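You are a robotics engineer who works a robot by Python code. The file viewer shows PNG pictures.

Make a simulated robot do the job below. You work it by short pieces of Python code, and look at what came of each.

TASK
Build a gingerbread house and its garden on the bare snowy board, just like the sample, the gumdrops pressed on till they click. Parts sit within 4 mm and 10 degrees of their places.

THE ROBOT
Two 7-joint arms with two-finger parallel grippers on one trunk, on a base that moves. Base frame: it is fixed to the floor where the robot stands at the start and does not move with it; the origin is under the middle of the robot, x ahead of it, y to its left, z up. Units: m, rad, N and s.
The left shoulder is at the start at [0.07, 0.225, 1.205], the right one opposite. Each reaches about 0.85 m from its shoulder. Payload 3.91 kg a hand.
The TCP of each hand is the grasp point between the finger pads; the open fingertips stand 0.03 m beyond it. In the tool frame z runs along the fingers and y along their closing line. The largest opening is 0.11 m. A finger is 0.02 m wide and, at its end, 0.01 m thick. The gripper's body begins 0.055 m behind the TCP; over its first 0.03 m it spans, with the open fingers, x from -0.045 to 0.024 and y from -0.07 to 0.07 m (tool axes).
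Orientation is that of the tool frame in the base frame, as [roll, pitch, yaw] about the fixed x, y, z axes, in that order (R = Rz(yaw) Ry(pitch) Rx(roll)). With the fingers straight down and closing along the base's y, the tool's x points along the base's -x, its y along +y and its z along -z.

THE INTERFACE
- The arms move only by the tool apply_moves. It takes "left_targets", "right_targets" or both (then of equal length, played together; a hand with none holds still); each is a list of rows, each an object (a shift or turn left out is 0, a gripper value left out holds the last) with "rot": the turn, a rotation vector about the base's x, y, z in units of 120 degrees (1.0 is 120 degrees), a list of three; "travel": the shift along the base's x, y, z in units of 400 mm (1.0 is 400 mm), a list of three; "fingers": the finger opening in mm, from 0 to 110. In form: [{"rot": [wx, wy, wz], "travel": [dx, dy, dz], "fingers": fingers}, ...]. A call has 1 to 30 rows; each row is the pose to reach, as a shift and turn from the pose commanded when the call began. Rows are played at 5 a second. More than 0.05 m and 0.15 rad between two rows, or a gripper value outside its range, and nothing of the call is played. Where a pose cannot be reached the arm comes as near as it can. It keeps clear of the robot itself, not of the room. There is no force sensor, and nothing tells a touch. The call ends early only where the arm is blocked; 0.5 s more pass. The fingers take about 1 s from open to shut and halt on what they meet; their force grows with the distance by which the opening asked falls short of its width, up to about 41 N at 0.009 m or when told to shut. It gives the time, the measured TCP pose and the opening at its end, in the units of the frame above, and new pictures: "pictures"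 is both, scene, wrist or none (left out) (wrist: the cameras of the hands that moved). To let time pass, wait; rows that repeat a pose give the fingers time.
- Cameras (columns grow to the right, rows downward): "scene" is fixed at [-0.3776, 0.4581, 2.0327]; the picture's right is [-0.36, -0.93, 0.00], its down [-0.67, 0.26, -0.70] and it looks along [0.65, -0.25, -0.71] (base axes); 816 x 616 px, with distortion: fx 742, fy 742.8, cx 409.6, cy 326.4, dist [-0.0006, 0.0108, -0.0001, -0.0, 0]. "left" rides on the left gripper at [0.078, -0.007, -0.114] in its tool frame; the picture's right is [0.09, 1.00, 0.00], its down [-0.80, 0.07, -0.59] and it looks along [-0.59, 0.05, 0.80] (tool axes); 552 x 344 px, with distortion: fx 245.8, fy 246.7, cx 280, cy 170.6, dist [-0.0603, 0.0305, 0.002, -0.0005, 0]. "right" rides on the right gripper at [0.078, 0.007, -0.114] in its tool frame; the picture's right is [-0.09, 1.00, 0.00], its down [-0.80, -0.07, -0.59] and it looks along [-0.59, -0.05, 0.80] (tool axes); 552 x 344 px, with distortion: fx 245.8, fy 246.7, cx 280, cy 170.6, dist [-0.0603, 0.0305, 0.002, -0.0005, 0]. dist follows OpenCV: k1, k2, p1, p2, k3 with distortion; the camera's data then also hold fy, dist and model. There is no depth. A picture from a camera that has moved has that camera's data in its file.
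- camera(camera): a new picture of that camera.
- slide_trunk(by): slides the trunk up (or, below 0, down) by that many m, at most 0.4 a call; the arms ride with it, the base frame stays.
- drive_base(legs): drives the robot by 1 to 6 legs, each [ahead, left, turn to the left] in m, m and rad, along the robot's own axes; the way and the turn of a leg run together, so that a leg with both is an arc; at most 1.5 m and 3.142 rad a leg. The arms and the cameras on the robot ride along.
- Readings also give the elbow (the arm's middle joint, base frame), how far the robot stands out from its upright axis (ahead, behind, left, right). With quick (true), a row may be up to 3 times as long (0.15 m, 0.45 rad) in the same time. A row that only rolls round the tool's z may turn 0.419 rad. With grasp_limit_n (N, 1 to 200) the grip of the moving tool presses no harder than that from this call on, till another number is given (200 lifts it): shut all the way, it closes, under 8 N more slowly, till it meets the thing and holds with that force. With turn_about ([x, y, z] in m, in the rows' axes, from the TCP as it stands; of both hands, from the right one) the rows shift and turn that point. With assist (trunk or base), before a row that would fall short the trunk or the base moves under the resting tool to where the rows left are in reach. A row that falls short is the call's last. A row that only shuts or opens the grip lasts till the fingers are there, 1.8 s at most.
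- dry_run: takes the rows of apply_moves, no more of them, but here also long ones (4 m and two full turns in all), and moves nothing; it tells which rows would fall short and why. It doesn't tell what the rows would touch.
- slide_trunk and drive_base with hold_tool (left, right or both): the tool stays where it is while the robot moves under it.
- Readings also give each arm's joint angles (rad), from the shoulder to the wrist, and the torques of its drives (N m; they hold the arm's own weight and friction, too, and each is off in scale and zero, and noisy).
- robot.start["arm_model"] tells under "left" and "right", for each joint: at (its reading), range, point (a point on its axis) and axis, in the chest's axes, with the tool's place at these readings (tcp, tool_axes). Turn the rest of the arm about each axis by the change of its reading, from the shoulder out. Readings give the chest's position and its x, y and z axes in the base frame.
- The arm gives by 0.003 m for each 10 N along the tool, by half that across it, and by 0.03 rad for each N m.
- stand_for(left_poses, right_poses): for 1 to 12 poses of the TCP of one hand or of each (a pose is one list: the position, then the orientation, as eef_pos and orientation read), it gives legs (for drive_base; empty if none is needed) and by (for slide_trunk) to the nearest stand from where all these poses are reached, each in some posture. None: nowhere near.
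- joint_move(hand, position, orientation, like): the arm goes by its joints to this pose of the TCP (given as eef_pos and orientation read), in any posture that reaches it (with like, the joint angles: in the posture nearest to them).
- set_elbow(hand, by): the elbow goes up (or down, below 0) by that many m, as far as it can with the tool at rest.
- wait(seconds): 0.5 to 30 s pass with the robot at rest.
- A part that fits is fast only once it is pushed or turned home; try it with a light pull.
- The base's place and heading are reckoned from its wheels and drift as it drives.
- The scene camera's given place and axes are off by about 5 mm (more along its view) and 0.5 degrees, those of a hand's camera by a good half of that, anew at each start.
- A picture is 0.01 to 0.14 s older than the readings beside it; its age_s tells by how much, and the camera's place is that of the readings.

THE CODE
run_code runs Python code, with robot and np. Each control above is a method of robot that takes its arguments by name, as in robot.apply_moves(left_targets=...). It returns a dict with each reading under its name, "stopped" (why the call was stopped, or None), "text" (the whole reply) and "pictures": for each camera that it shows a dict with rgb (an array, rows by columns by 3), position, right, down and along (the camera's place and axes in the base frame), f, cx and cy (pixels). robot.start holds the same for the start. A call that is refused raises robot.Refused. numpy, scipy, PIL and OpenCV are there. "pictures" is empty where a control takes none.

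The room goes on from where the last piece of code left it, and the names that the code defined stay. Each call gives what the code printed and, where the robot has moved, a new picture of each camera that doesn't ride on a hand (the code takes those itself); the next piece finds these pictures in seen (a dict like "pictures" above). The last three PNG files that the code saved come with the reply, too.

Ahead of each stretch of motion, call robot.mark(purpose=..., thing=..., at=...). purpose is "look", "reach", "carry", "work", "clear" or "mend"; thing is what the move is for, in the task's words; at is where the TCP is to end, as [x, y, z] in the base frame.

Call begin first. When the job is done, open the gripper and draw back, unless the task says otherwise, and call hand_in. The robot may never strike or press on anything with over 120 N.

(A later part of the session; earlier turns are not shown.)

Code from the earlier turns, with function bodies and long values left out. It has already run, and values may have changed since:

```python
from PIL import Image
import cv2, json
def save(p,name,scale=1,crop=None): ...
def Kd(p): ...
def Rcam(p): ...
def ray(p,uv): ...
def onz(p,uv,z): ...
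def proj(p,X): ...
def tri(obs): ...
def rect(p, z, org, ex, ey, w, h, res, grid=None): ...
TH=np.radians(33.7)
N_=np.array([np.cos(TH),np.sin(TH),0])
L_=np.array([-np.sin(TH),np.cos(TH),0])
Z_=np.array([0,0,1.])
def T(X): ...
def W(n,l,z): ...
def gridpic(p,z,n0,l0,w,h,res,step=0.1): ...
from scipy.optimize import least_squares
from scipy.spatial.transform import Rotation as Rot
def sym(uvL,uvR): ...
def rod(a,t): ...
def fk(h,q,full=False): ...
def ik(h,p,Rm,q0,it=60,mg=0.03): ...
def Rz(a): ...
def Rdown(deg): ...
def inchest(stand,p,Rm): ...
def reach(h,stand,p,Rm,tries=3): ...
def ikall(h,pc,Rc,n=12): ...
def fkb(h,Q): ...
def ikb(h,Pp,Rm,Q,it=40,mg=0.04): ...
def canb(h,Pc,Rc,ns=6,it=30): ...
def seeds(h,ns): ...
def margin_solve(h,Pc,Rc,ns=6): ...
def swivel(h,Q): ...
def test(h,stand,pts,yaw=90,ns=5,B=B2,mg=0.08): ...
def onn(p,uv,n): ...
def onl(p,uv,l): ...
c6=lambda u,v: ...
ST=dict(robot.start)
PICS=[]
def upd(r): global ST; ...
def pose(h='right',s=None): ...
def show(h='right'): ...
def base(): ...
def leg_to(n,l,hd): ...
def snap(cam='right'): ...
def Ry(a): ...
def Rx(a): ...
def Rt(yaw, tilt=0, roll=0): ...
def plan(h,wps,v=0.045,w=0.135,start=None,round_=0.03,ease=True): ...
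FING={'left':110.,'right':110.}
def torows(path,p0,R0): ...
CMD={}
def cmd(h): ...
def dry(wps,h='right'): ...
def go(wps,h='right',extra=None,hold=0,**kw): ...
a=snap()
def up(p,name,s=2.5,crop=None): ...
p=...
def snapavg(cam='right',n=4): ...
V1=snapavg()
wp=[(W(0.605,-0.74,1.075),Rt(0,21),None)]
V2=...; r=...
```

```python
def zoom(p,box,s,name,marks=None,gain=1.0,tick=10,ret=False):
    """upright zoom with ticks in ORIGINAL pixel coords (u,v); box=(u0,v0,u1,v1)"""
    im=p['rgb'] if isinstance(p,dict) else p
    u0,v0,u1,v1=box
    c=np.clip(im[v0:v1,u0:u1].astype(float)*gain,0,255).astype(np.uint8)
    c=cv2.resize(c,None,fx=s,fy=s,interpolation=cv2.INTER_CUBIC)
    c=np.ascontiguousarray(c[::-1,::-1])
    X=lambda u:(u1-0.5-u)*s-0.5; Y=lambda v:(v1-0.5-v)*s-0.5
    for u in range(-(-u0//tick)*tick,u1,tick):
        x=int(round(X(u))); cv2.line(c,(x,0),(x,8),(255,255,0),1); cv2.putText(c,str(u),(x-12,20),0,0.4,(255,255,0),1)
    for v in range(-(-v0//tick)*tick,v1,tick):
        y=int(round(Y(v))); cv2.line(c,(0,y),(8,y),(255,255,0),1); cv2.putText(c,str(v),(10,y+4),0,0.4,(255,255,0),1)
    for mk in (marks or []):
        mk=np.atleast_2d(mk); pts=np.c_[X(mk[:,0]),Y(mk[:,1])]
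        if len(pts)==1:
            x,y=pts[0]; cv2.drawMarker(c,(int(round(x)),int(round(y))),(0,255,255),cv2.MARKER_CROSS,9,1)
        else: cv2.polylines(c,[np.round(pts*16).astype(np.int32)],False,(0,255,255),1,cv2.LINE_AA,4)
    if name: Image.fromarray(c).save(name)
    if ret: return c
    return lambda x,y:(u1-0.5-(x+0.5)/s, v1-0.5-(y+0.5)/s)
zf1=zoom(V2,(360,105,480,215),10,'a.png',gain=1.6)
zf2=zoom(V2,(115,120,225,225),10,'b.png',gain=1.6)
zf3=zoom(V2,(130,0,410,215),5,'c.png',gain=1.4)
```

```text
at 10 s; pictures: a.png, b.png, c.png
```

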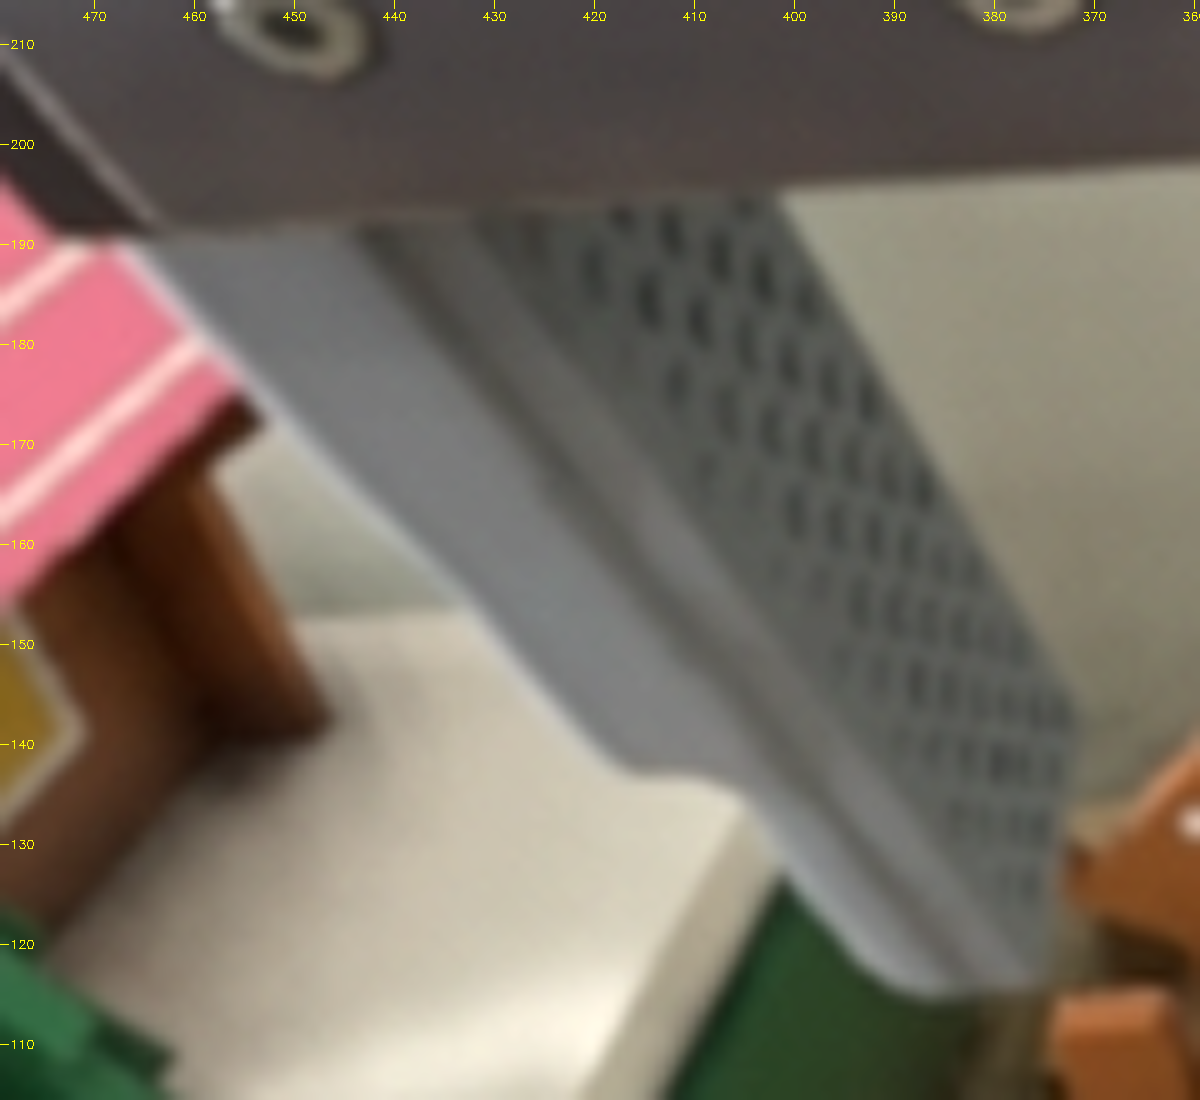

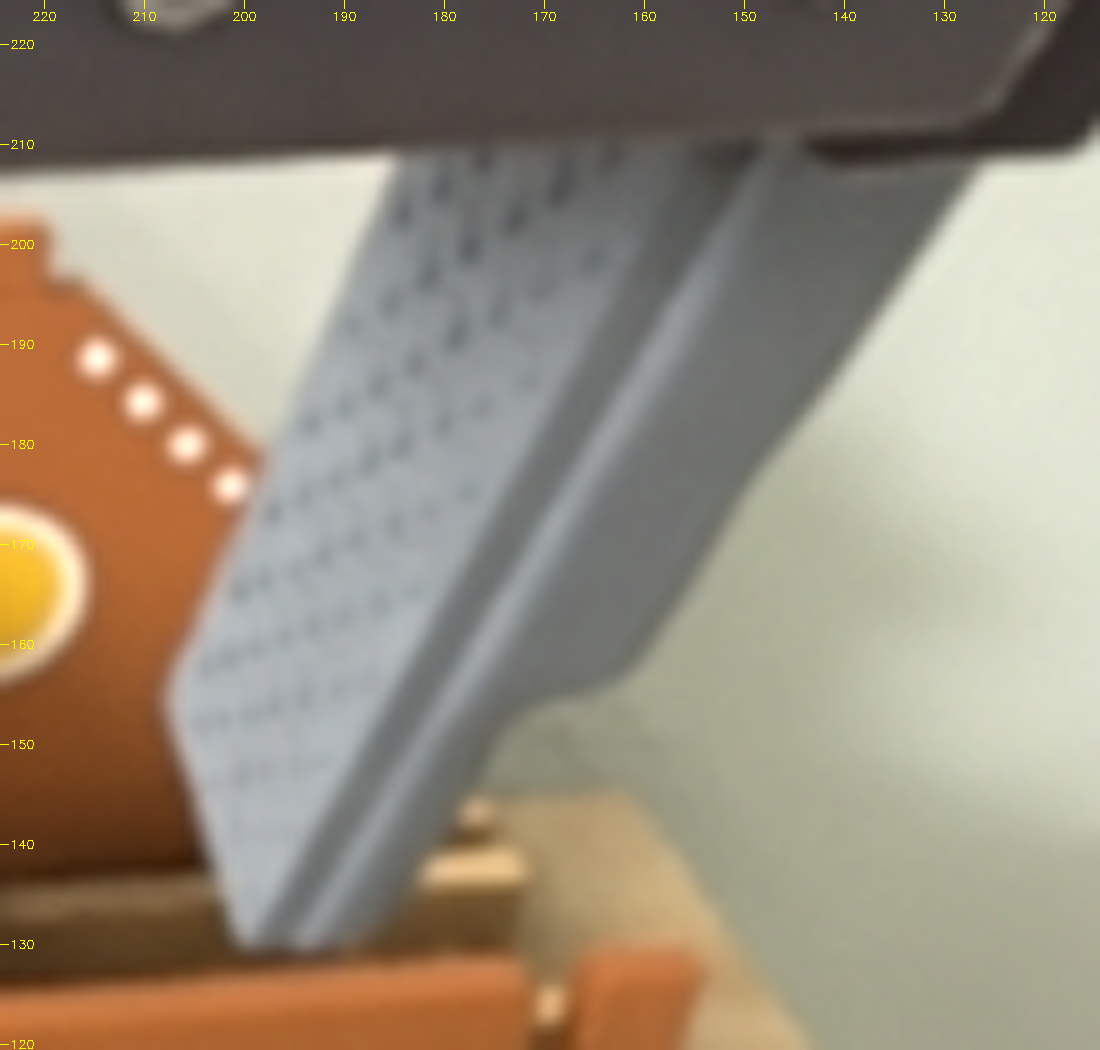

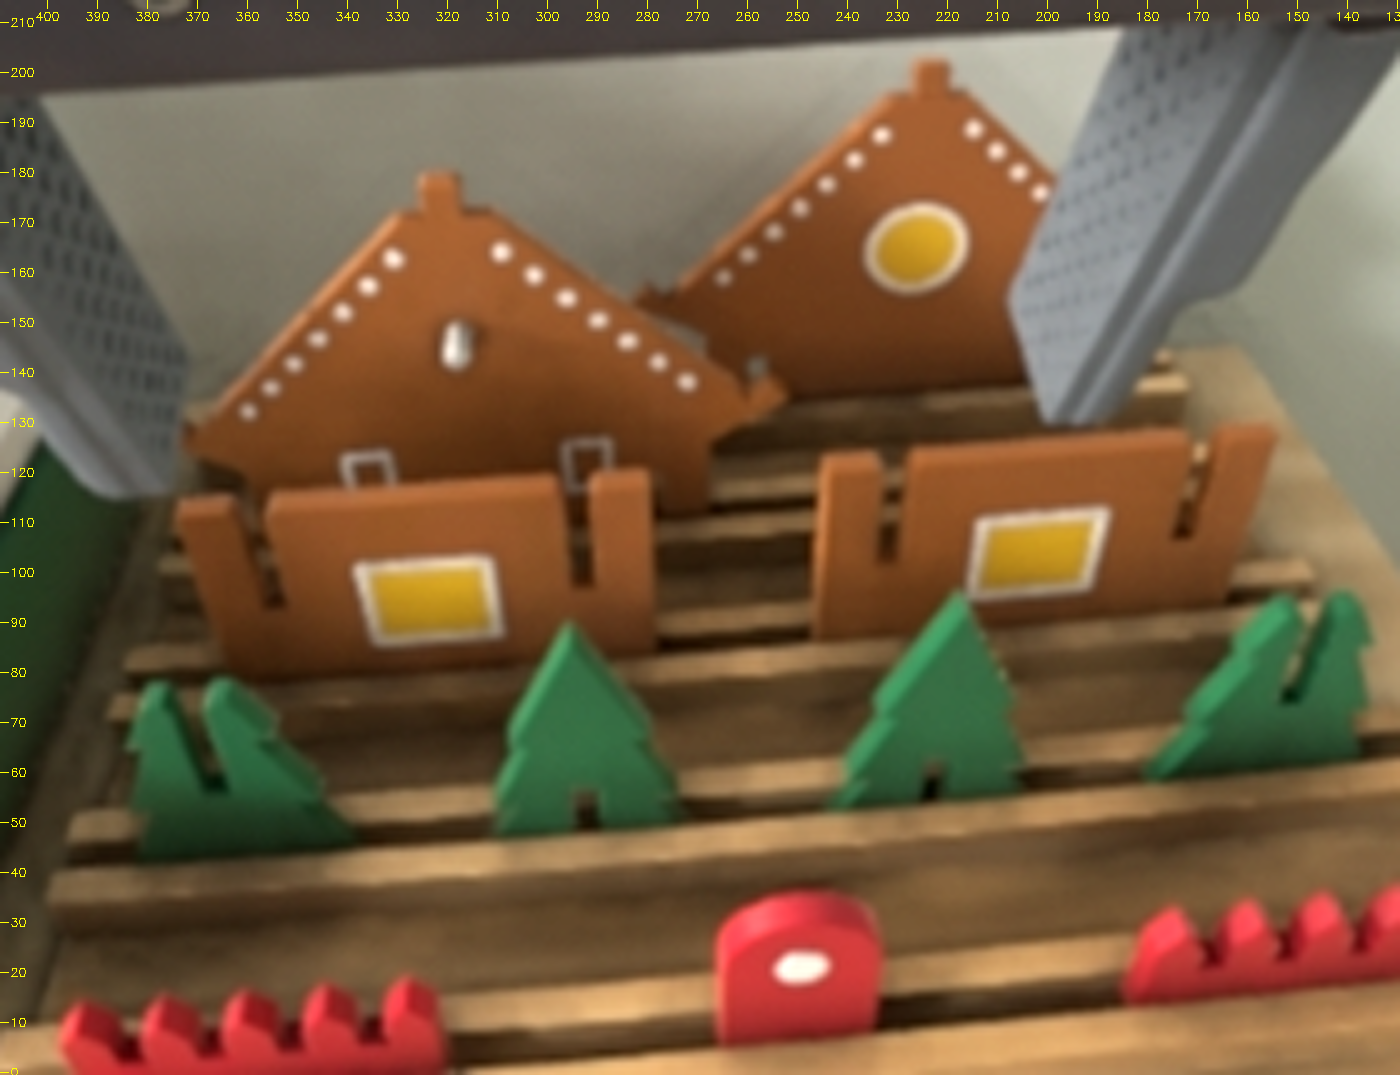

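```python
HE0_t=np.array([0.078,0.007,-0.114]); HE0_R=Rot.from_rotvec(np.radians([-27.63,-30.19,91.44])).as_matrix()
KK,DD=Kd(V2)
def pj(Xc):
    Xc=np.atleast_2d(Xc);d=DD
    x=Xc[:,0]/Xc[:,2];y=Xc[:,1]/Xc[:,2];r2=x*x+y*y;k=1+d[0]*r2+d[1]*r2*r2
    return np.c_[KK[0,0]*(x*k+2*d[2]*x*y+d[3]*(r2+2*x*x))+KK[0,2],KK[1,1]*(y*k+d[2]*(r2+2*y*y)+2*d[3]*x*y)+KK[1,2]]
FT=np.array([[-.01,.055,.03],[.01,.055,.03],[-.01,-.055,.03],[.01,-.055,.03]])
FTuv=np.array([zf1(1080,715),zf1(1042,988),zf2(163,700),zf2(240,948)])
print(pj((FT-HE0_t)@HE0_R)); print(FTuv)
def blob(p,uv,r=3.2,f=None,it=4,frac=0.35):
    im=p['rgb'].astype(float); g=f(im) if f else im[...,2]
    u,v=uv
    for k in range(it):
        R_=int(np.ceil(r))+1; iu,iv=int(round(u)),int(round(v))
        us,vs=np.meshgrid(np.arange(max(iu-R_,0),min(iu+R_+1,g.shape[1])),np.arange(max(iv-R_,0),min(iv+R_+1,g.shape[0])))
        m=np.clip(r+0.5-np.hypot(us-u,vs-v),0,1); gg=g[vs,us]
        lo,hi=np.percentile(gg[m>0],10),gg[m>0].max()
        w=np.clip(gg-(lo+frac*(hi-lo)),0,None)*m
        u,v=(w*us).sum()/w.sum(),(w*vs).sum()/w.sum()
    return np.array([u,v])
u28=lambda x,y:(551.5-(x+0.5)/2.8,343.5-(y+0.5)/2.8)
SCR=np.array([blob(V2,u28(*xy),r=9,f=lambda im:im.sum(2),frac=0.3) for xy in [(282,367),(483,354),(966,326),(1151,317)]]); print(SCR)
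SCRd=np.array([blob(V2,s,r=3,f=lambda im:-im.sum(2),frac=0.5) for s in SCR]); print(SCRd)
OBS={}  # (pic id,name)->uv
def ob(p,name,uv): OBS[(p['id'],name)]=np.array(uv,float)
g1=[(248,411),(271,387),(294,364),(318,339),(343,312),(368,286),(393,258),(501,252),(534,275),(566,298),(598,320),(628,341),(658,361),(687,382)]
for i,xy in enumerate(g1): ob(V2,'g1_%d'%i,blob(V2,zf3(*xy)))
g2=[(724,277),(748,255),(774,232),(800,208),(827,184),(854,160),(882,135),(973,129),(996,151),(1018,172)]
for i,xy in enumerate(g2): ob(V2,'g2_%d'%i,blob(V2,zf3(*xy)))
v1b=lambda x,y:(551.5-340-(x+0.5)/7,343.5-220-(y+0.5)/7)
for i,xy in enumerate([(409,378),(472,354),(540,331),(608,305),(681,277),(756,250),(836,219),(1074,265),(1125,321),(1178,378),(1230,435),(1283,492),(1339,550),(1394,608)]): ob(V1,'g1_%d'%i,blob(V1,v1b(*xy),r=4.5))
for i,xy in enumerate([(1339,362),(1429,339)]): ob(V1,'g2_%d'%i,blob(V1,v1b(*xy),r=4.5))
HE_t,HE_R=HE0_t.copy(),HE0_R.copy()
def cam(p):
    """picture with the camera pose taken from the TCP reading and the calibrated mount"""
    t,Rm=p.get('fit',p['tcp']); Rc=Rm@HE_R
    return {**p,'position':t+Rm@HE_t,'right':Rc[:,0],'down':Rc[:,1],'along':Rc[:,2]}
def triname(nm,f=cam):
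    o=[(f(PICS[i]),uv) for (i,n),uv in OBS.items() if n==nm]; X,e=tri(o); return T(X),e
for nm in ['g1_%d'%i for i in range(14)]+['g2_0','g2_1']: print(nm,*triname(nm),*triname(nm,lambda p:p))
```

```text
[[361.8921 143.1296]
 [365.1879 115.6642]
 [202.8339 155.0059]
 [194.6555 129.3297]]
[[371.45 142.95]
 [375.25 115.65]
 [208.15 154.45]
 [200.45 129.65]]
[[456.356  215.4453]
 [382.0486 218.3216]
 [207.431  227.8237]
 [140.8221 230.8477]]
[[458.8089 217.9341]
 [378.3949 216.3713]
 [206.0397 226.5083]
 [139.7895 230.0399]]
g1_0 [ 0.7571 -0.6343  0.9265] [0.7, 0.7] [ 0.7566 -0.6346  0.9277] [0.6, 0.6]
g1_1 [ 0.7572 -0.6422  0.9343] [0.7, 0.7] [ 0.7567 -0.6425  0.9355] [0.6, 0.6]
g1_2 [ 0.7563 -0.6503  0.9429] [0.7, 0.7] [ 0.7558 -0.6506  0.944 ] [0.5, 0.5]
g1_3 [ 0.7565 -0.6583  0.9507] [0.7, 0.7] [ 0.756  -0.6585  0.9517] [0.5, 0.5]
g1_4 [ 0.7562 -0.6663  0.9589] [0.7, 0.7] [ 0.7557 -0.6665  0.9599] [0.5, 0.5]
g1_5 [ 0.7562 -0.6742  0.9668] [0.8, 0.8] [ 0.7556 -0.6744  0.9677] [0.5, 0.5]
g1_6 [ 0.7557 -0.682   0.9751] [0.8, 0.8] [ 0.7551 -0.6821  0.976 ] [0.5, 0.5]
g1_7 [ 0.7554 -0.7098  0.9751] [0.7, 0.7] [ 0.7547 -0.7098  0.976 ] [0.5, 0.5]
g1_8 [ 0.7553 -0.7177  0.9673] [0.8, 0.8] [ 0.7545 -0.7176  0.9683] [0.5, 0.5]
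g1_9 [ 0.7552 -0.7257  0.9593] [0.7, 0.7] [ 0.7543 -0.7255  0.9604] [0.4, 0.4]
g1_10 [ 0.7551 -0.7337  0.9514] [0.8, 0.8] [ 0.7541 -0.7334  0.9526] [0.5, 0.5]
g1_11 [ 0.7547 -0.7413  0.9438] [0.8, 0.8] [ 0.7536 -0.7409  0.9451] [0.5, 0.5]
g1_12 [ 0.7546 -0.7495  0.936 ] [0.7, 0.7] [ 0.7534 -0.749   0.9374] [0.4, 0.4]
g1_13 [ 0.7545 -0.7573  0.9279] [0.9, 0.9] [ 0.7533 -0.7567  0.9294] [0.6, 0.6]
g2_0 [ 0.8039 -0.7741  0.9279] [0.7, 0.7] [ 0.8023 -0.7734  0.9294] [0.3, 0.3]
g2_1 [ 0.8039 -0.7819  0.9359] [0.7, 0.7] [ 0.8023 -0.7811  0.9374] [0.3, 0.3]
at 10 s; pictures: none, as the robot has not moved
```

```python
CMD.pop('right',None)
wp=[(W(0.705,-0.815,1.06),Rt(90),28)]
print(dry(wp))
print(dry(wp+[(W(0.705,-0.815,0.95),Rt(90),28)]))
robot.mark(purpose='reach',thing='side wall',at=W(0.705,-0.815,0.95).tolist())
if 'every row' in dry(wp)[1]:
    r=go(wp); show(); V3=snapavg(); zf=zoom(V3,(0,0,552,230),2.8,'r.png',tick=20,gain=1.2)
    t,Rm=V3['tcp']; print(Rm.T@(V3['position']-t))
```

```text
(7, 'every row is in reach')
(8, 'every row is in reach')
right t=13.9 nlz [ 0.7053 -0.8168  1.0595] rpy [ 0.15 -0.06 89.92] w 0.0282 q [ 0.11  2.1  -1.06  1.54 -0.64  0.55  0.47] trunk 1.365
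[ 0.0768  0.0069 -0.114 ]
at 14 s; pictures: scene, r.png
```

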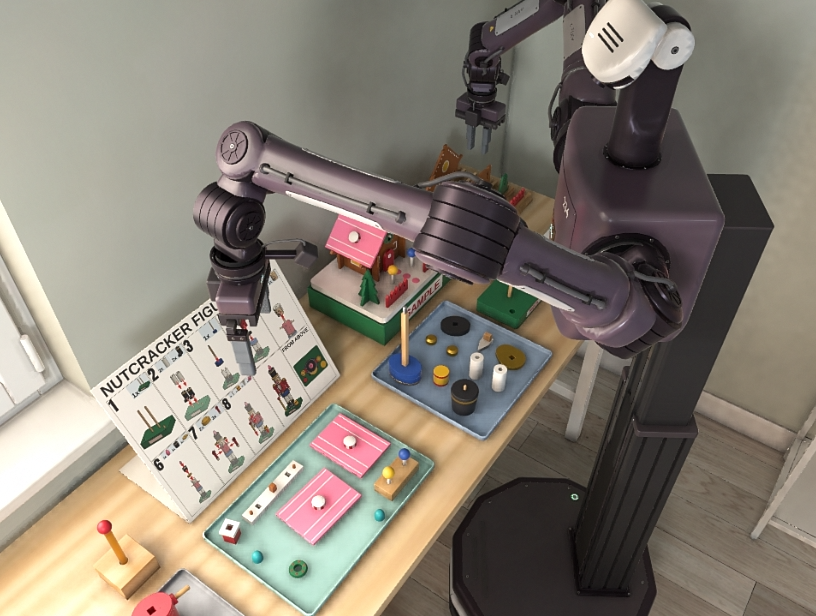

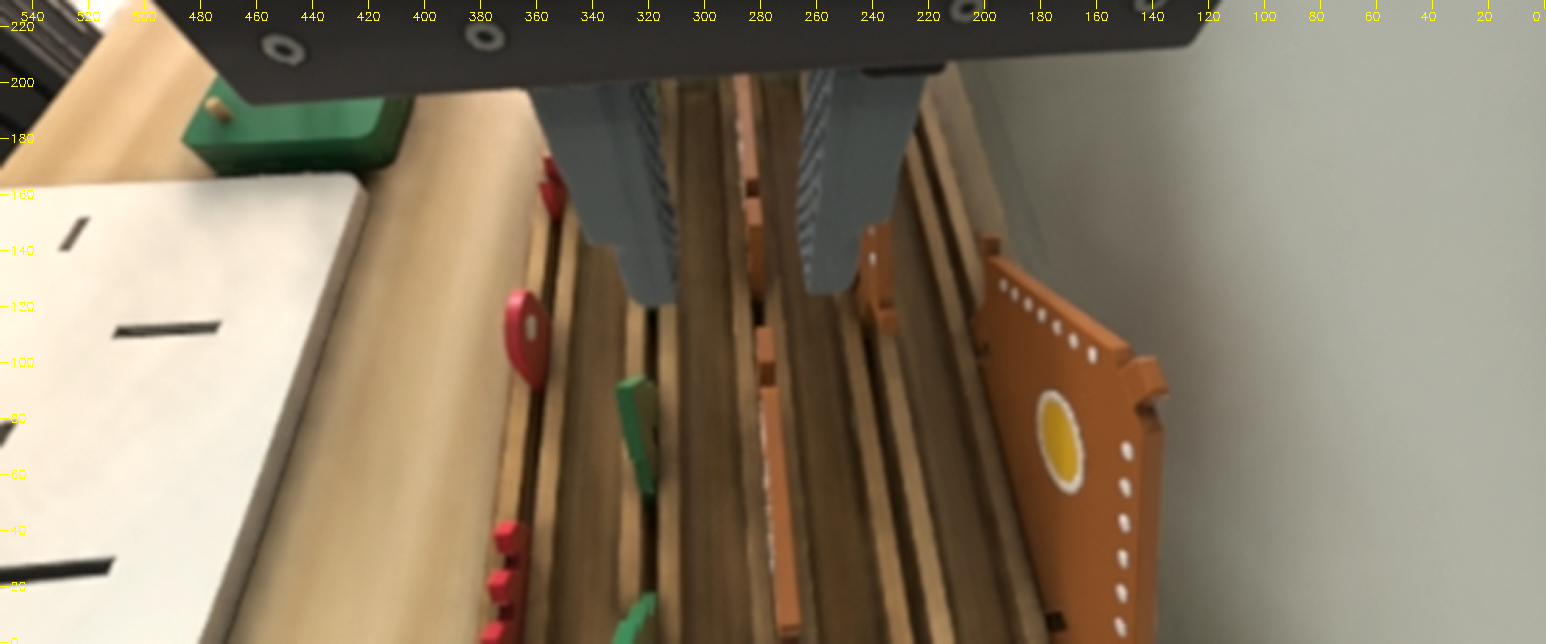

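```python
z3a=zoom(V3,(125,0,255,160),7,'a.png',gain=1.4)
z3b=zoom(V3,(235,0,385,210),6,'b.png',gain=1.4)
z2w=zoom(V2,(145,78,255,135),12,'c.png',gain=1.4)
```

```text
at 14 s; pictures: a.png, b.png, c.png
```

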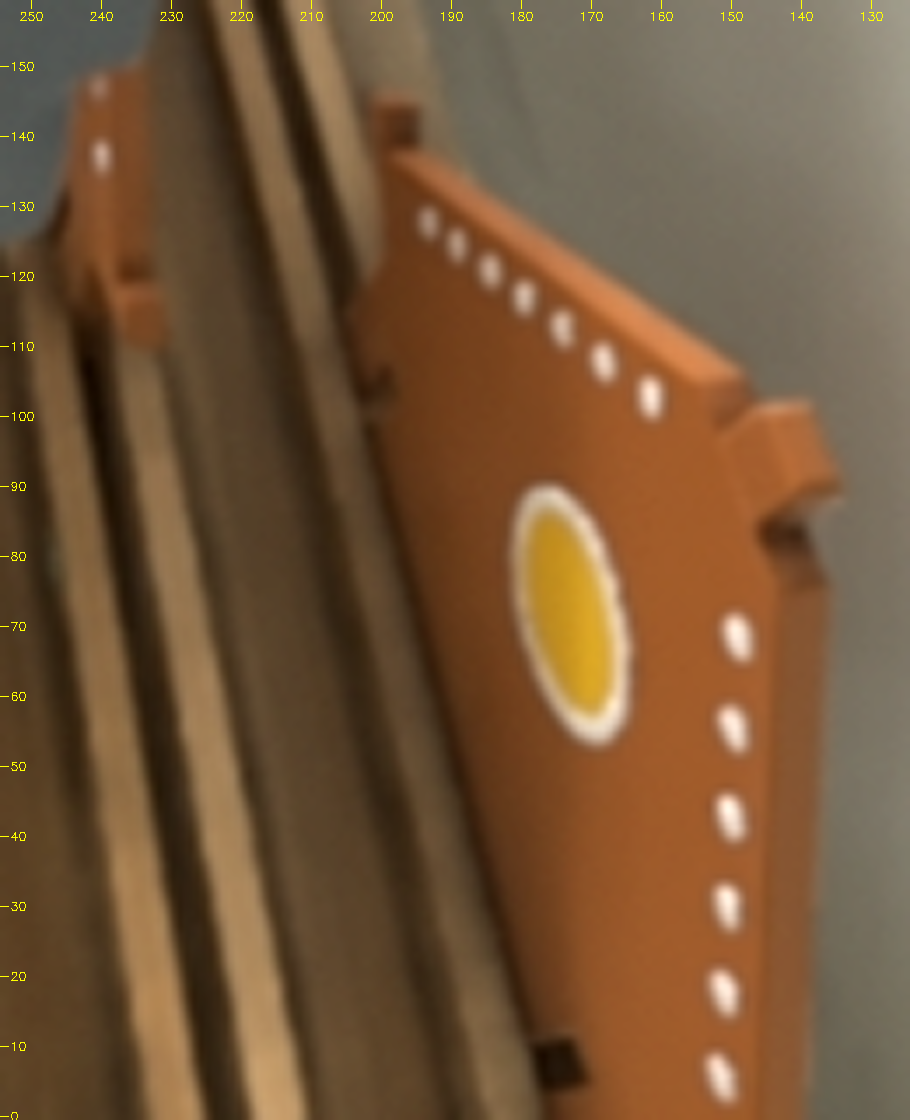

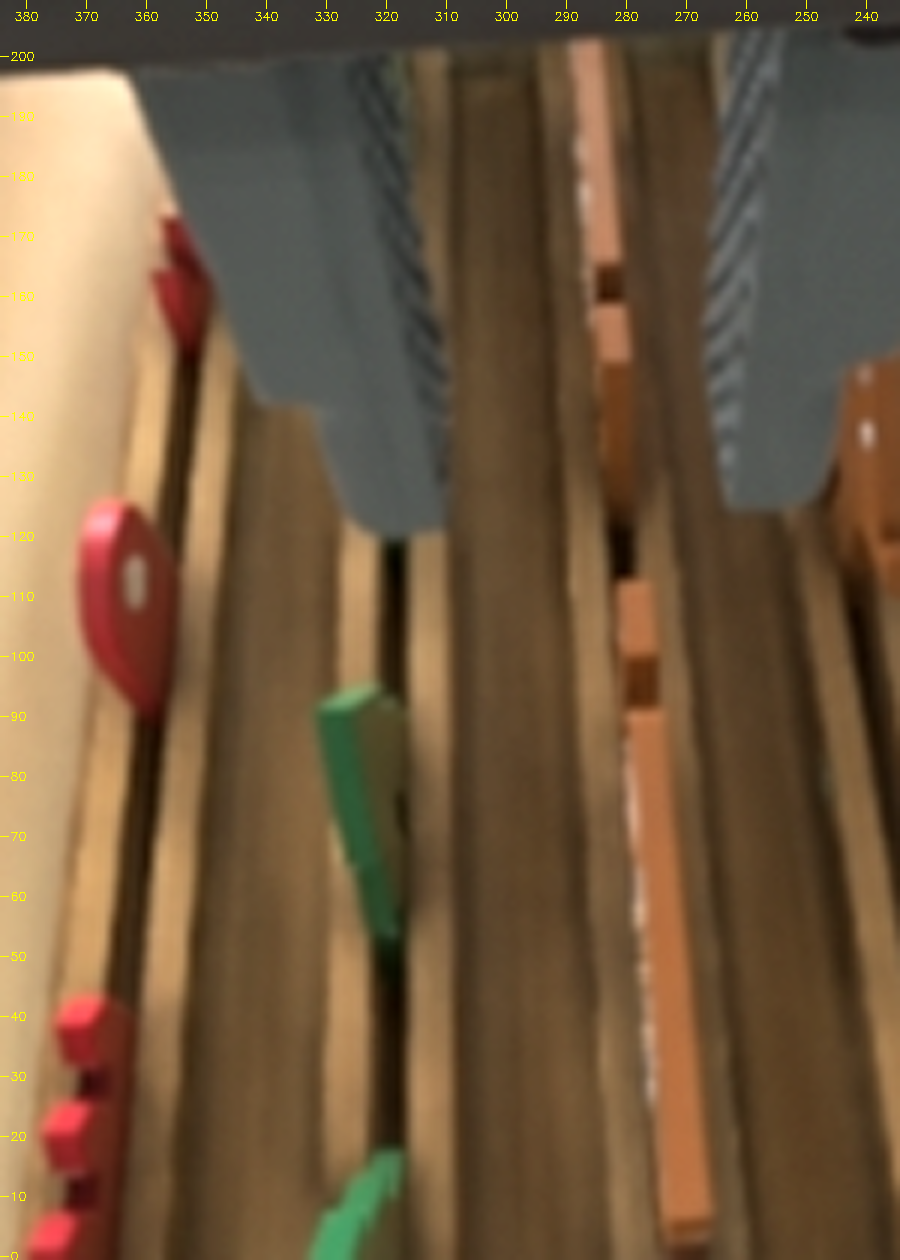

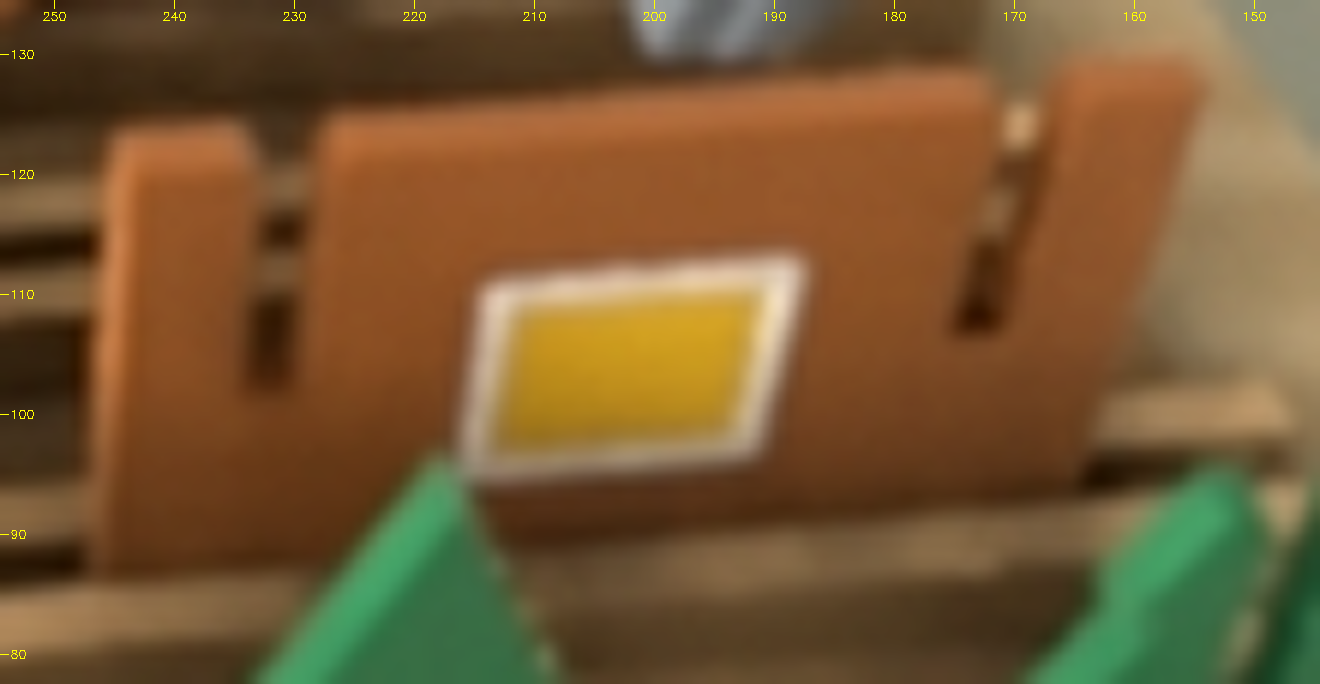

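```python
for i,xy in enumerate([(429,221),(457,244),(490,271),(524,297),(562,328),(602,362),(651,398),(737,638),(733,729),(730,817)]): ob(V3,'g2_%d'%i,blob(V3,z3a(*xy),r=3 if i<7 else 4.5))
ob(V3,'g1_13',blob(V3,z3a(101,156)))
yel=lambda im:im[...,1]-im[...,2]
ob(V3,'g2win',blob(V3,z3a(572,615),r=17,f=yel,frac=0.55)); ob(V2,'g2win',blob(V2,zf3(917,248),r=10,f=yel,frac=0.55))
SIG={}
def obm(p,name,uv,s=0.8): ob(p,name,uv); SIG[(p['id'],name)]=s
obm(V2,'w2_lb',z2w(110,130));obm(V2,'w2_lf',z2w(135,160));obm(V2,'w2_rb',z2w(1195,58));obm(V2,'w2_rf',z2w(1210,88))
obm(V3,'w2_lf',z3b(618,581));obm(V3,'w2_lb',z3b(650,579));obm(V3,'w2_rf',z3b(662,1222));obm(V3,'w2_rb',z3b(712,1217))
del OBS[(V3['id'],'g2win')],OBS[(V2['id'],'g2win')]
SCR=np.array([u28(*xy) for xy in [(282,367),(483,354),(966,326),(1151,317)]])
def ring(p,uv):
    g=p['rgb'].astype(float).sum(2); return blob(p,uv,r=2.2,f=lambda im:-cv2.GaussianBlur(im.sum(2),(0,0),0.5),frac=0.3)
SCRm=np.mean([[ring(p,s) for s in SCR] for p in (V1,V2,V3)],0); print(SCR,SCRm)
FOBS=[(-1,1,0.11,FTuv[0]),(1,1,0.11,FTuv[1]),(-1,-1,0.11,FTuv[2]),(1,-1,0.11,FTuv[3]),(1,1,0.0282,z3b(447,532)),(1,-1,0.0282,z3b(730,508)),(-1,-1,0.0282,z3b(703,350))]
PTS={}
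def ba(ids=None,sp=0.0005,sr=0.0015,verbose=True,extra=None):
    global HE_t,HE_R,GP
    from scipy.sparse import lil_matrix
    cnt={}
    O={k:v for k,v in OBS.items() if ids is None or k[0] in ids}
    for (i,n) in O: cnt[n]=cnt.get(n,0)+1
    names=[n for n in cnt if cnt[n]>1]; O={k:v for k,v in O.items() if cnt[k[1]]>1}
    pid=sorted({i for i,n in O}); ni={n:j for j,n in enumerate(names)}; pi={i:j for j,i in enumerate(pid)}
    X0=np.array([tri([(cam(PICS[i]),uv) for (i,m),uv in O.items() if m==n])[0] for n in names])
    keys=list(O); oi=np.array([pi[i] for i,n in keys]); on=np.array([ni[n] for i,n in keys]); ouv=np.array([O[k] for k in keys]); osg=np.array([SIG.get(k,0.3) for k in keys])
    T0=np.array([PICS[i]['tcp'][0] for i in pid]);R0=np.array([PICS[i]['tcp'][1] for i in pid]); nP=len(pid)
    def un(x): return x[:6],x[6:13],x[13:13+6*nP].reshape(-1,6),x[13+6*nP:].reshape(-1,3)
    def f(x,parts=False):
        he,g,dp,dX=un(x); t=HE0_t+he[:3];Rm=Rot.from_rotvec(he[3:]).as_matrix()@HE0_R
        Tt=T0+dp[:,:3];Rr=Rot.from_rotvec(dp[:,3:]).as_matrix()@R0
        Xt=np.einsum('bji,bj->bi',Rr[oi],(X0+dX)[on]-Tt[oi])
        e=pj((Xt-t)@Rm)-ouv
        sc=np.array([[0.024+g[0],s*y,-0.065+g[1]] for s,y in ((1,0.046+g[2]),(1,0.026+g[3]),(-1,0.026+g[3]),(-1,0.046+g[2]))])
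        e2=pj((sc-t)@Rm)-SCRm
        ft=np.array([[sx*(0.01+g[4]),sy*(w/2+g[5]),0.03+g[6]] for sx,sy,w,uv in FOBS])
        e3=pj((ft-t)@Rm)-np.array([o[3] for o in FOBS])
        if parts: return e,e2,e3
        return np.r_[(e/osg[:,None]).ravel(),e2.ravel()/0.4,e3.ravel()/0.7,he[:3]/0.0035,he[3:]/0.005,g/np.array([0.002,0.02,0.02,0.02,0.001,0.001,0.001]),(dp[:,:3]/sp).ravel(),(dp[:,3:]/sr).ravel()]
    s=least_squares(f,np.zeros(13+6*nP+3*len(names)),x_scale=0.001,loss='soft_l1',f_scale=2)
    he,g,dp,dX=un(s.x); HE_t=HE0_t+he[:3];HE_R=Rot.from_rotvec(he[3:]).as_matrix()@HE0_R; GP=g
    for j,i in enumerate(pid): PICS[i]['fit']=(T0[j]+dp[j,:3],Rot.from_rotvec(dp[j,3:]).as_matrix()@R0[j])
    for n,X in zip(names,X0+dX): PTS[n]=X
    if verbose:
        C=np.linalg.inv(s.J.T@s.J if hasattr(s,'J') else s.jac.T@s.jac); sd=np.sqrt(np.diag(C))
        print('cost',s.cost,'he mm',he[:3]*1000,'+-',sd[:3]*1000,'deg',np.degrees(he[3:]),'+-',np.degrees(sd[3:6])); print('g',g*1000)
        e,e2,e3=f(s.x,True)
        for j,i in enumerate(pid): print(i,'dp',np.round(T(dp[j,:3])*1000,2),np.round(np.degrees(dp[j,3:]),2),'rms %.2f'%np.sqrt((e[oi==j]**2).mean()),(oi==j).sum())
        print('scr',np.round(e2.ravel(),1),'fing',np.round(e3.ravel(),1))
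        print([(keys[k],np.round(e[k],1).tolist()) for k in range(len(keys)) if np.linalg.norm(e[k])>2.5*osg[k]])
ba()
for n in PTS: print(n,T(PTS[n]))
```

```text
[[450.6071 212.25  ]
 [378.8214 216.8929]
 [206.3214 226.8929]
 [140.25   230.1071]] [[450.4228 211.5631]
 [378.4349 216.3577]
 [206.0326 226.5375]
 [139.7401 230.0739]]
cost 78.14611729075364 he mm [-0.9885 -5.7092  2.044 ] +- [0.779  0.1948 1.05  ] deg [-0.1527  0.1574 -0.148 ] +- [0.0779 0.1959 0.0986]
g [-0.1524  0.6666 -0.9129 -1.2661 -0.2733  0.5924  0.1839]
8 dp [-0.04  0.15 -0.12] [0.01 0.03 0.01] rms 0.03 16
9 dp [ 0.3  -0.   -0.25] [ 0.02  0.01 -0.01] rms 2.93 28
10 dp [-0.26 -0.16  0.39] [-0.01 -0.01  0.01] rms 0.33 15
scr [ 0.  -0.1 -0.1 -0.1 -0.   0.1  0.   0.1] fing [-0.2  0.1  0.   0.3 -0.2  0.6 -0.1 -0.  -0.  -0.   0.6 -0.4 -0.3 -0.5]
[((9, 'w2_rb'), [16.2, 0.6]), ((9, 'w2_rf'), [14.7, 0.6])]
g1_0 [ 0.7614 -0.6379  0.9224]
g1_1 [ 0.7616 -0.6459  0.9303]
g1_2 [ 0.7608 -0.654   0.9389]
g1_3 [ 0.7611 -0.662   0.9467]
g1_4 [ 0.761  -0.6701  0.9549]
g1_5 [ 0.7611 -0.6781  0.9627]
g1_6 [ 0.7607 -0.686   0.9711]
g1_7 [ 0.7608 -0.7142  0.9708]
g1_8 [ 0.7607 -0.7221  0.9629]
g1_9 [ 0.7607 -0.7302  0.9548]
g1_10 [ 0.7606 -0.7383  0.9468]
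g1_11 [ 0.7602 -0.746   0.939 ]
g1_12 [ 0.7602 -0.7543  0.9311]
g1_13 [ 0.7603 -0.7624  0.9227]
g2_0 [ 0.8105 -0.7793  0.9225]
g2_1 [ 0.8104 -0.787   0.9306]
g2_2 [ 0.8107 -0.795   0.9383]
g2_3 [ 0.8104 -0.803   0.9468]
g2_4 [ 0.8105 -0.811   0.9546]
g2_5 [ 0.8104 -0.8191  0.9625]
g2_6 [ 0.8106 -0.8269  0.9704]
g2_7 [ 0.8103 -0.8552  0.9706]
g2_8 [ 0.8102 -0.8633  0.9625]
g2_9 [ 0.8103 -0.8713  0.9543]
w2_lb [ 0.7159 -0.7922  0.9332]
w2_lf [ 0.7101 -0.7931  0.9348]
w2_rb [ 0.7145 -0.8871  0.9358]
w2_rf [ 0.7077 -0.8871  0.9377]
at 14 s; pictures: none, as the robot has not moved
```

```python
for k in [(9,'w2_rb'),(9,'w2_rf'),(10,'w2_rb'),(10,'w2_rf')]: OBS.pop(k)
PTS.pop('w2_rb');PTS.pop('w2_rf')
ba()
def plane_img(p,kind,c,a0,a1,b0,b1,res,name=None,gain=1.3,step=0.01,polys=None,calib=True,tiltn=0):
    """kind 'n': plane n=c, horizontal l from a0 (left) to a1, vertical z b0..b1 ; 'l': plane l=c, horizontal n a0..a1 ; 'z': plane z=c, horizontal l a0..a1, vertical n"""
    q=cam(p) if calib else p
    am,bm=(a0+a1)/2,(b0+b1)/2; sg=np.sign(a1-a0)
    if kind=='n': org,ex,ey=W(c,am,bm),L_*sg,Z_
    if kind=='l': org,ex,ey=W(am,c,bm),N_*sg,Z_
    if kind=='z': org,ex,ey=W(bm,am,c),L_*sg,N_
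    im=rect(q,0,org,ex,ey,abs(a1-a0),b1-b0,res); im=np.clip(im*gain,0,255).astype(np.uint8).copy()
    H,Wd=im.shape[:2]
    X=lambda a:(a-am)*sg/res+Wd/2; Y=lambda b:H/2-(b-bm)/res
    for a in np.arange(np.ceil(min(a0,a1)/step),max(a0,a1)/step)*step:
        x=int(round(X(a))); cv2.line(im,(x,0),(x,8),(255,255,0),1); cv2.putText(im,'%d'%round(a*1000),(x-15,20),0,0.38,(255,255,0),1)
        for b in np.arange(np.ceil(b0/step),b1/step)*step: cv2.circle(im,(x,int(round(Y(b)))),1,(0,255,255),-1)
    for b in np.arange(np.ceil(b0/step),b1/step)*step:
        y=int(round(Y(b))); cv2.line(im,(0,y),(8,y),(255,255,0),1); cv2.putText(im,'%d'%round(b*1000),(10,y+4),0,0.38,(255,255,0),1)
    for pl in polys or []:
        pl=np.array(pl); cv2.polylines(im,[np.round(np.c_[X(pl[:,0]),Y(pl[:,1])]*16).astype(np.int32)],True,(0,255,255),1,cv2.LINE_AA,4)
    if name: Image.fromarray(im).save(name)
    return im
def ontop(p,uv,z): return T(onz(cam(p),uv,z))
for xy in [(618,581),(650,579),(627,712),(663,708),(662,1222),(712,1217),(594,304),(627,303),(598,361),(632,360),(571,42),(605,40)]: print(xy,ontop(V3,z3b(*xy),0.935))
plane_img(V2,'n',0.7095,-0.60,-0.92,0.865,0.96,0.0002,'a.png')
plane_img(V2,'n',0.761,-0.60,-0.80,0.875,1.01,0.00015,'b.png')
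plane_img(V1,'n',0.761,-0.60,-0.80,0.875,1.01,0.00015,'c.png');
```

```text
cost 4.1361872581771 he mm [-0.5977 -5.6404  1.9327] +- [0.7662 0.1963 1.0418] deg [-0.1115  0.0168 -0.1356] +- [0.0775 0.1902 0.0977]
g [-0.2061  0.717  -0.6351 -1.1127 -0.2606  0.6195 -0.0167]
8 dp [-0.01  0.06  0.01] [-0.01 -0.    0.01] rms 0.03 16
9 dp [ 0.07 -0.04  0.01] [ 0.01 -0.   -0.01] rms 0.06 26
10 dp [-0.06 -0.02 -0.01] [-0.01  0.    0.  ] rms 0.06 13
scr [ 0.  -0.1 -0.1 -0.1 -0.1  0.1  0.   0.1] fing [-0.1  0.1  0.1  0.3 -0.1  0.5 -0.  -0.   0.1 -0.   0.7 -0.4 -0.3 -0.6]
[]
(618, 581) [ 0.7104 -0.7929  0.935 ]
(650, 579) [ 0.7159 -0.7931  0.935 ]
(627, 712) [ 0.71   -0.8156  0.935 ]
(663, 708) [ 0.7158 -0.8154  0.935 ]
(662, 1222) [ 0.7086 -0.8861  0.935 ]
(712, 1217) [ 0.7154 -0.8861  0.935 ]
(594, 304) [ 0.7105 -0.7361  0.935 ]
(627, 303) [ 0.7169 -0.7364  0.935 ]
(598, 361) [ 0.7103 -0.7489  0.935 ]
(632, 360) [ 0.7167 -0.7493  0.935 ]
(571, 42) [ 0.7105 -0.6665  0.935 ]
(605, 40) [ 0.718  -0.6666  0.935 ]
at 14 s; pictures: a.png, b.png, c.png
```

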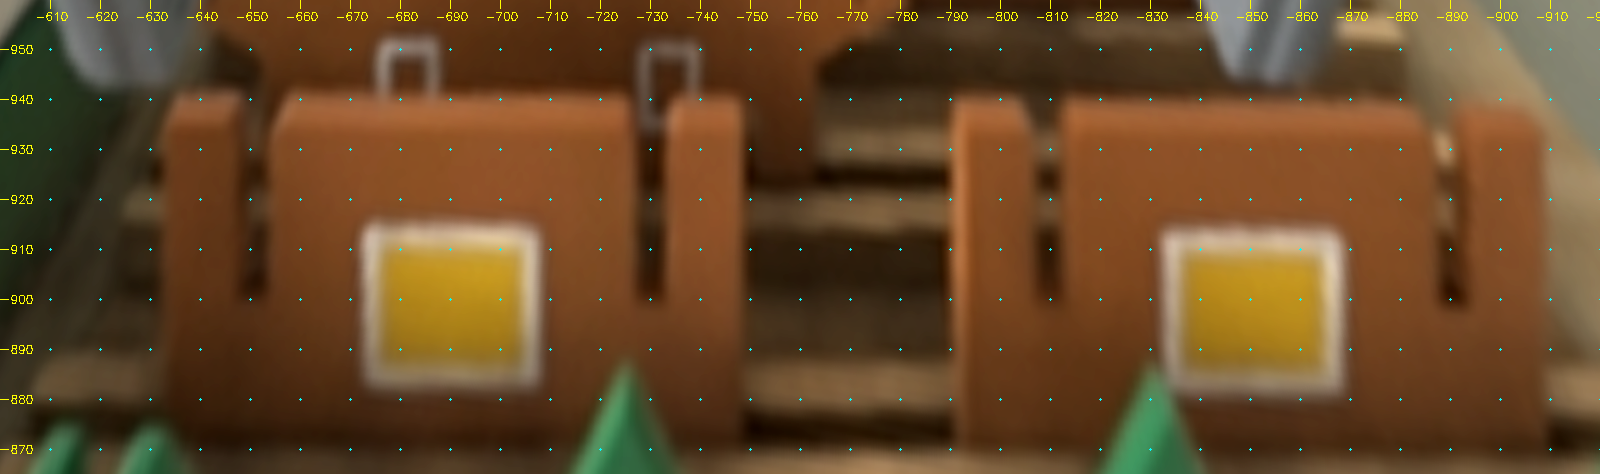

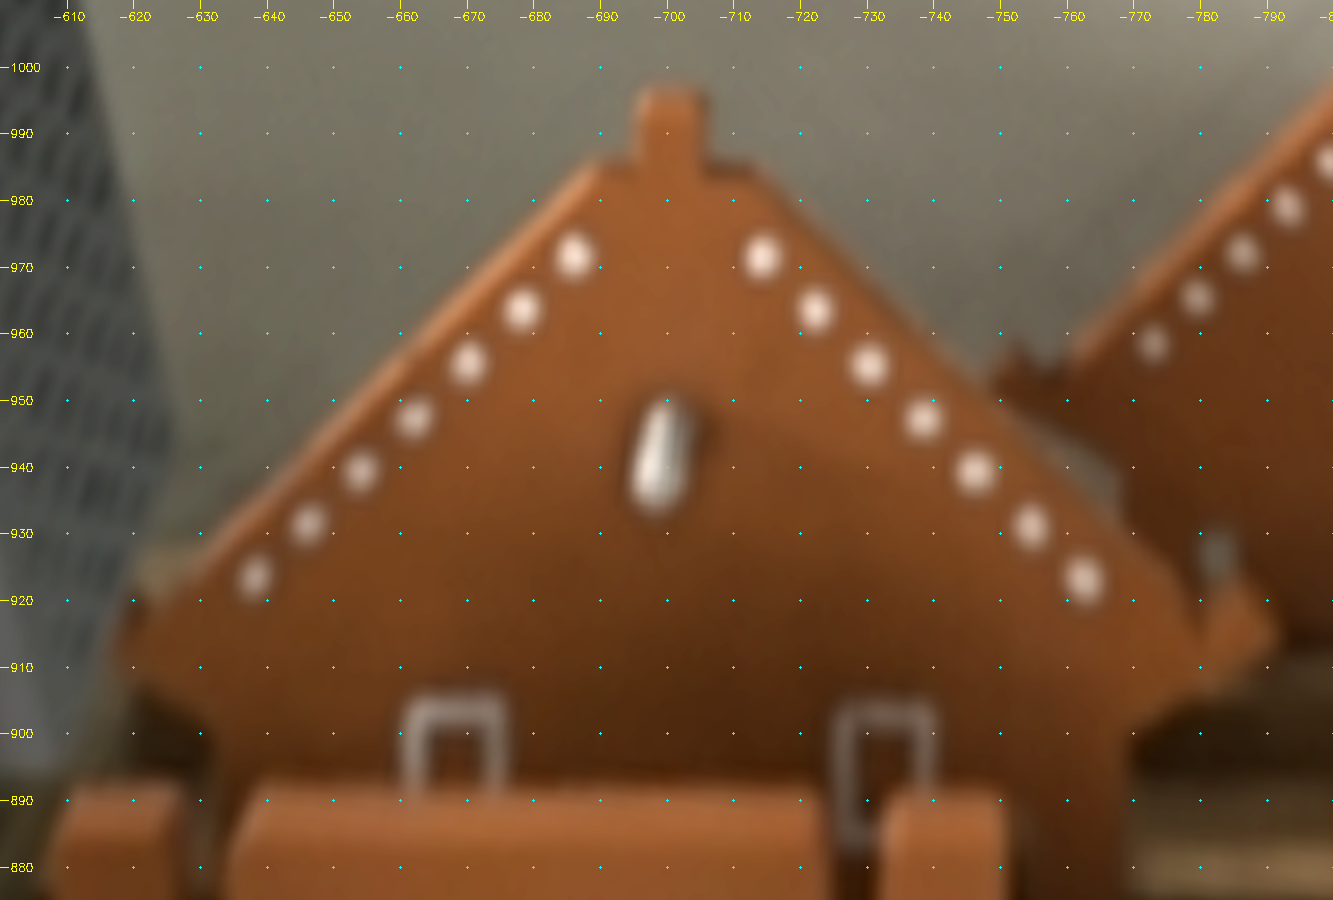

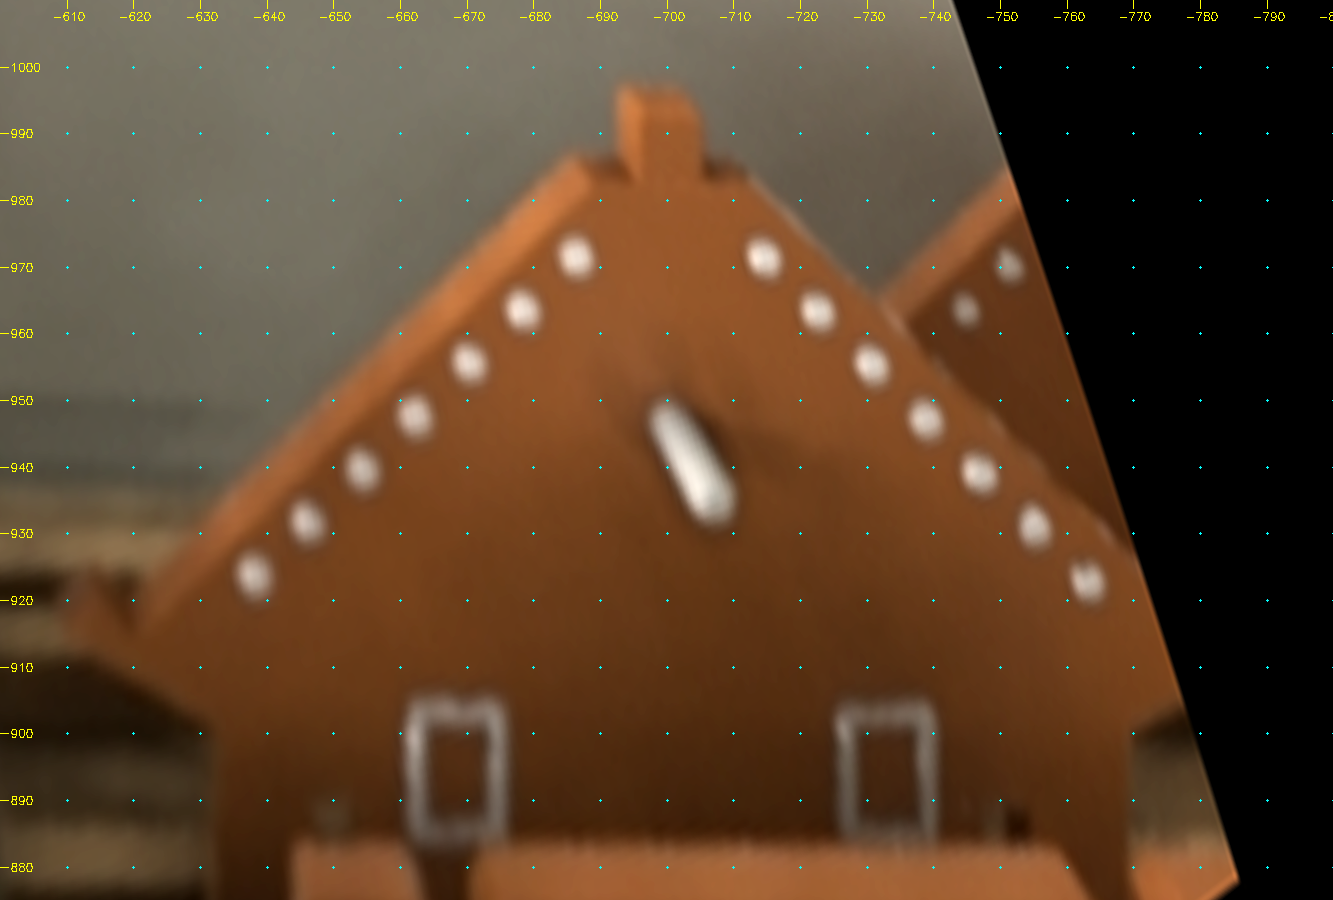

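```python
def err(p,Rm,h='right'):
    t,Rr=pose(h); return np.round(T(t-p)*1000,1),np.round(np.degrees(Rz(-TH)@Rot.from_matrix(Rr@Rm.T).as_rotvec()),2)
def goto(wps,h='right',**kw):
    "free-air move, planned from the measured pose"
    CMD.pop(h,None); r=go(wps,h,**kw)
    last=[w for w in wps if w[0] is not None][-1]; lastR=[w for w in wps if w[1] is not None]
    print('err',*err(last[0],lastR[-1][1] if lastR else pose(h)[1],h),'w',ST[h+'_width'],'t',ST['t']); return r
def grip(p,Rm,f=0,N=20,h='right'):
    "shut the fingers, trimming the pose to (p,Rm) in the same row"
    p0,R0=pose(h)
    rows=torows([(p,Rm,f)],p0,R0)*2
    r=upd(robot.apply_moves(**{h+'_targets':rows},grasp_limit_n=N)); FING[h]=f; CMD[h]=(p,Rm)
    print('grip err',*err(p,Rm,h),'w',ST[h+'_width'],'t',ST['t']); return r
G=W(0.7124,-0.8503,0.942); RG=Rt(89.5)
robot.mark(purpose='reach',thing='side wall',at=G.tolist())
goto([(G+[0,0,0.04],RG,26),(G,RG,26,0.02)])
V4=snapavg(); zf=zoom(V4,(0,0,552,230),2.8,'r.png',tick=20,gain=1.2)
```

```text
err [0.  1.1 1. ] [-0.11 -0.03 -0.15] w 0.0261 t 15.5
at 16 s; pictures: scene, r.png
```

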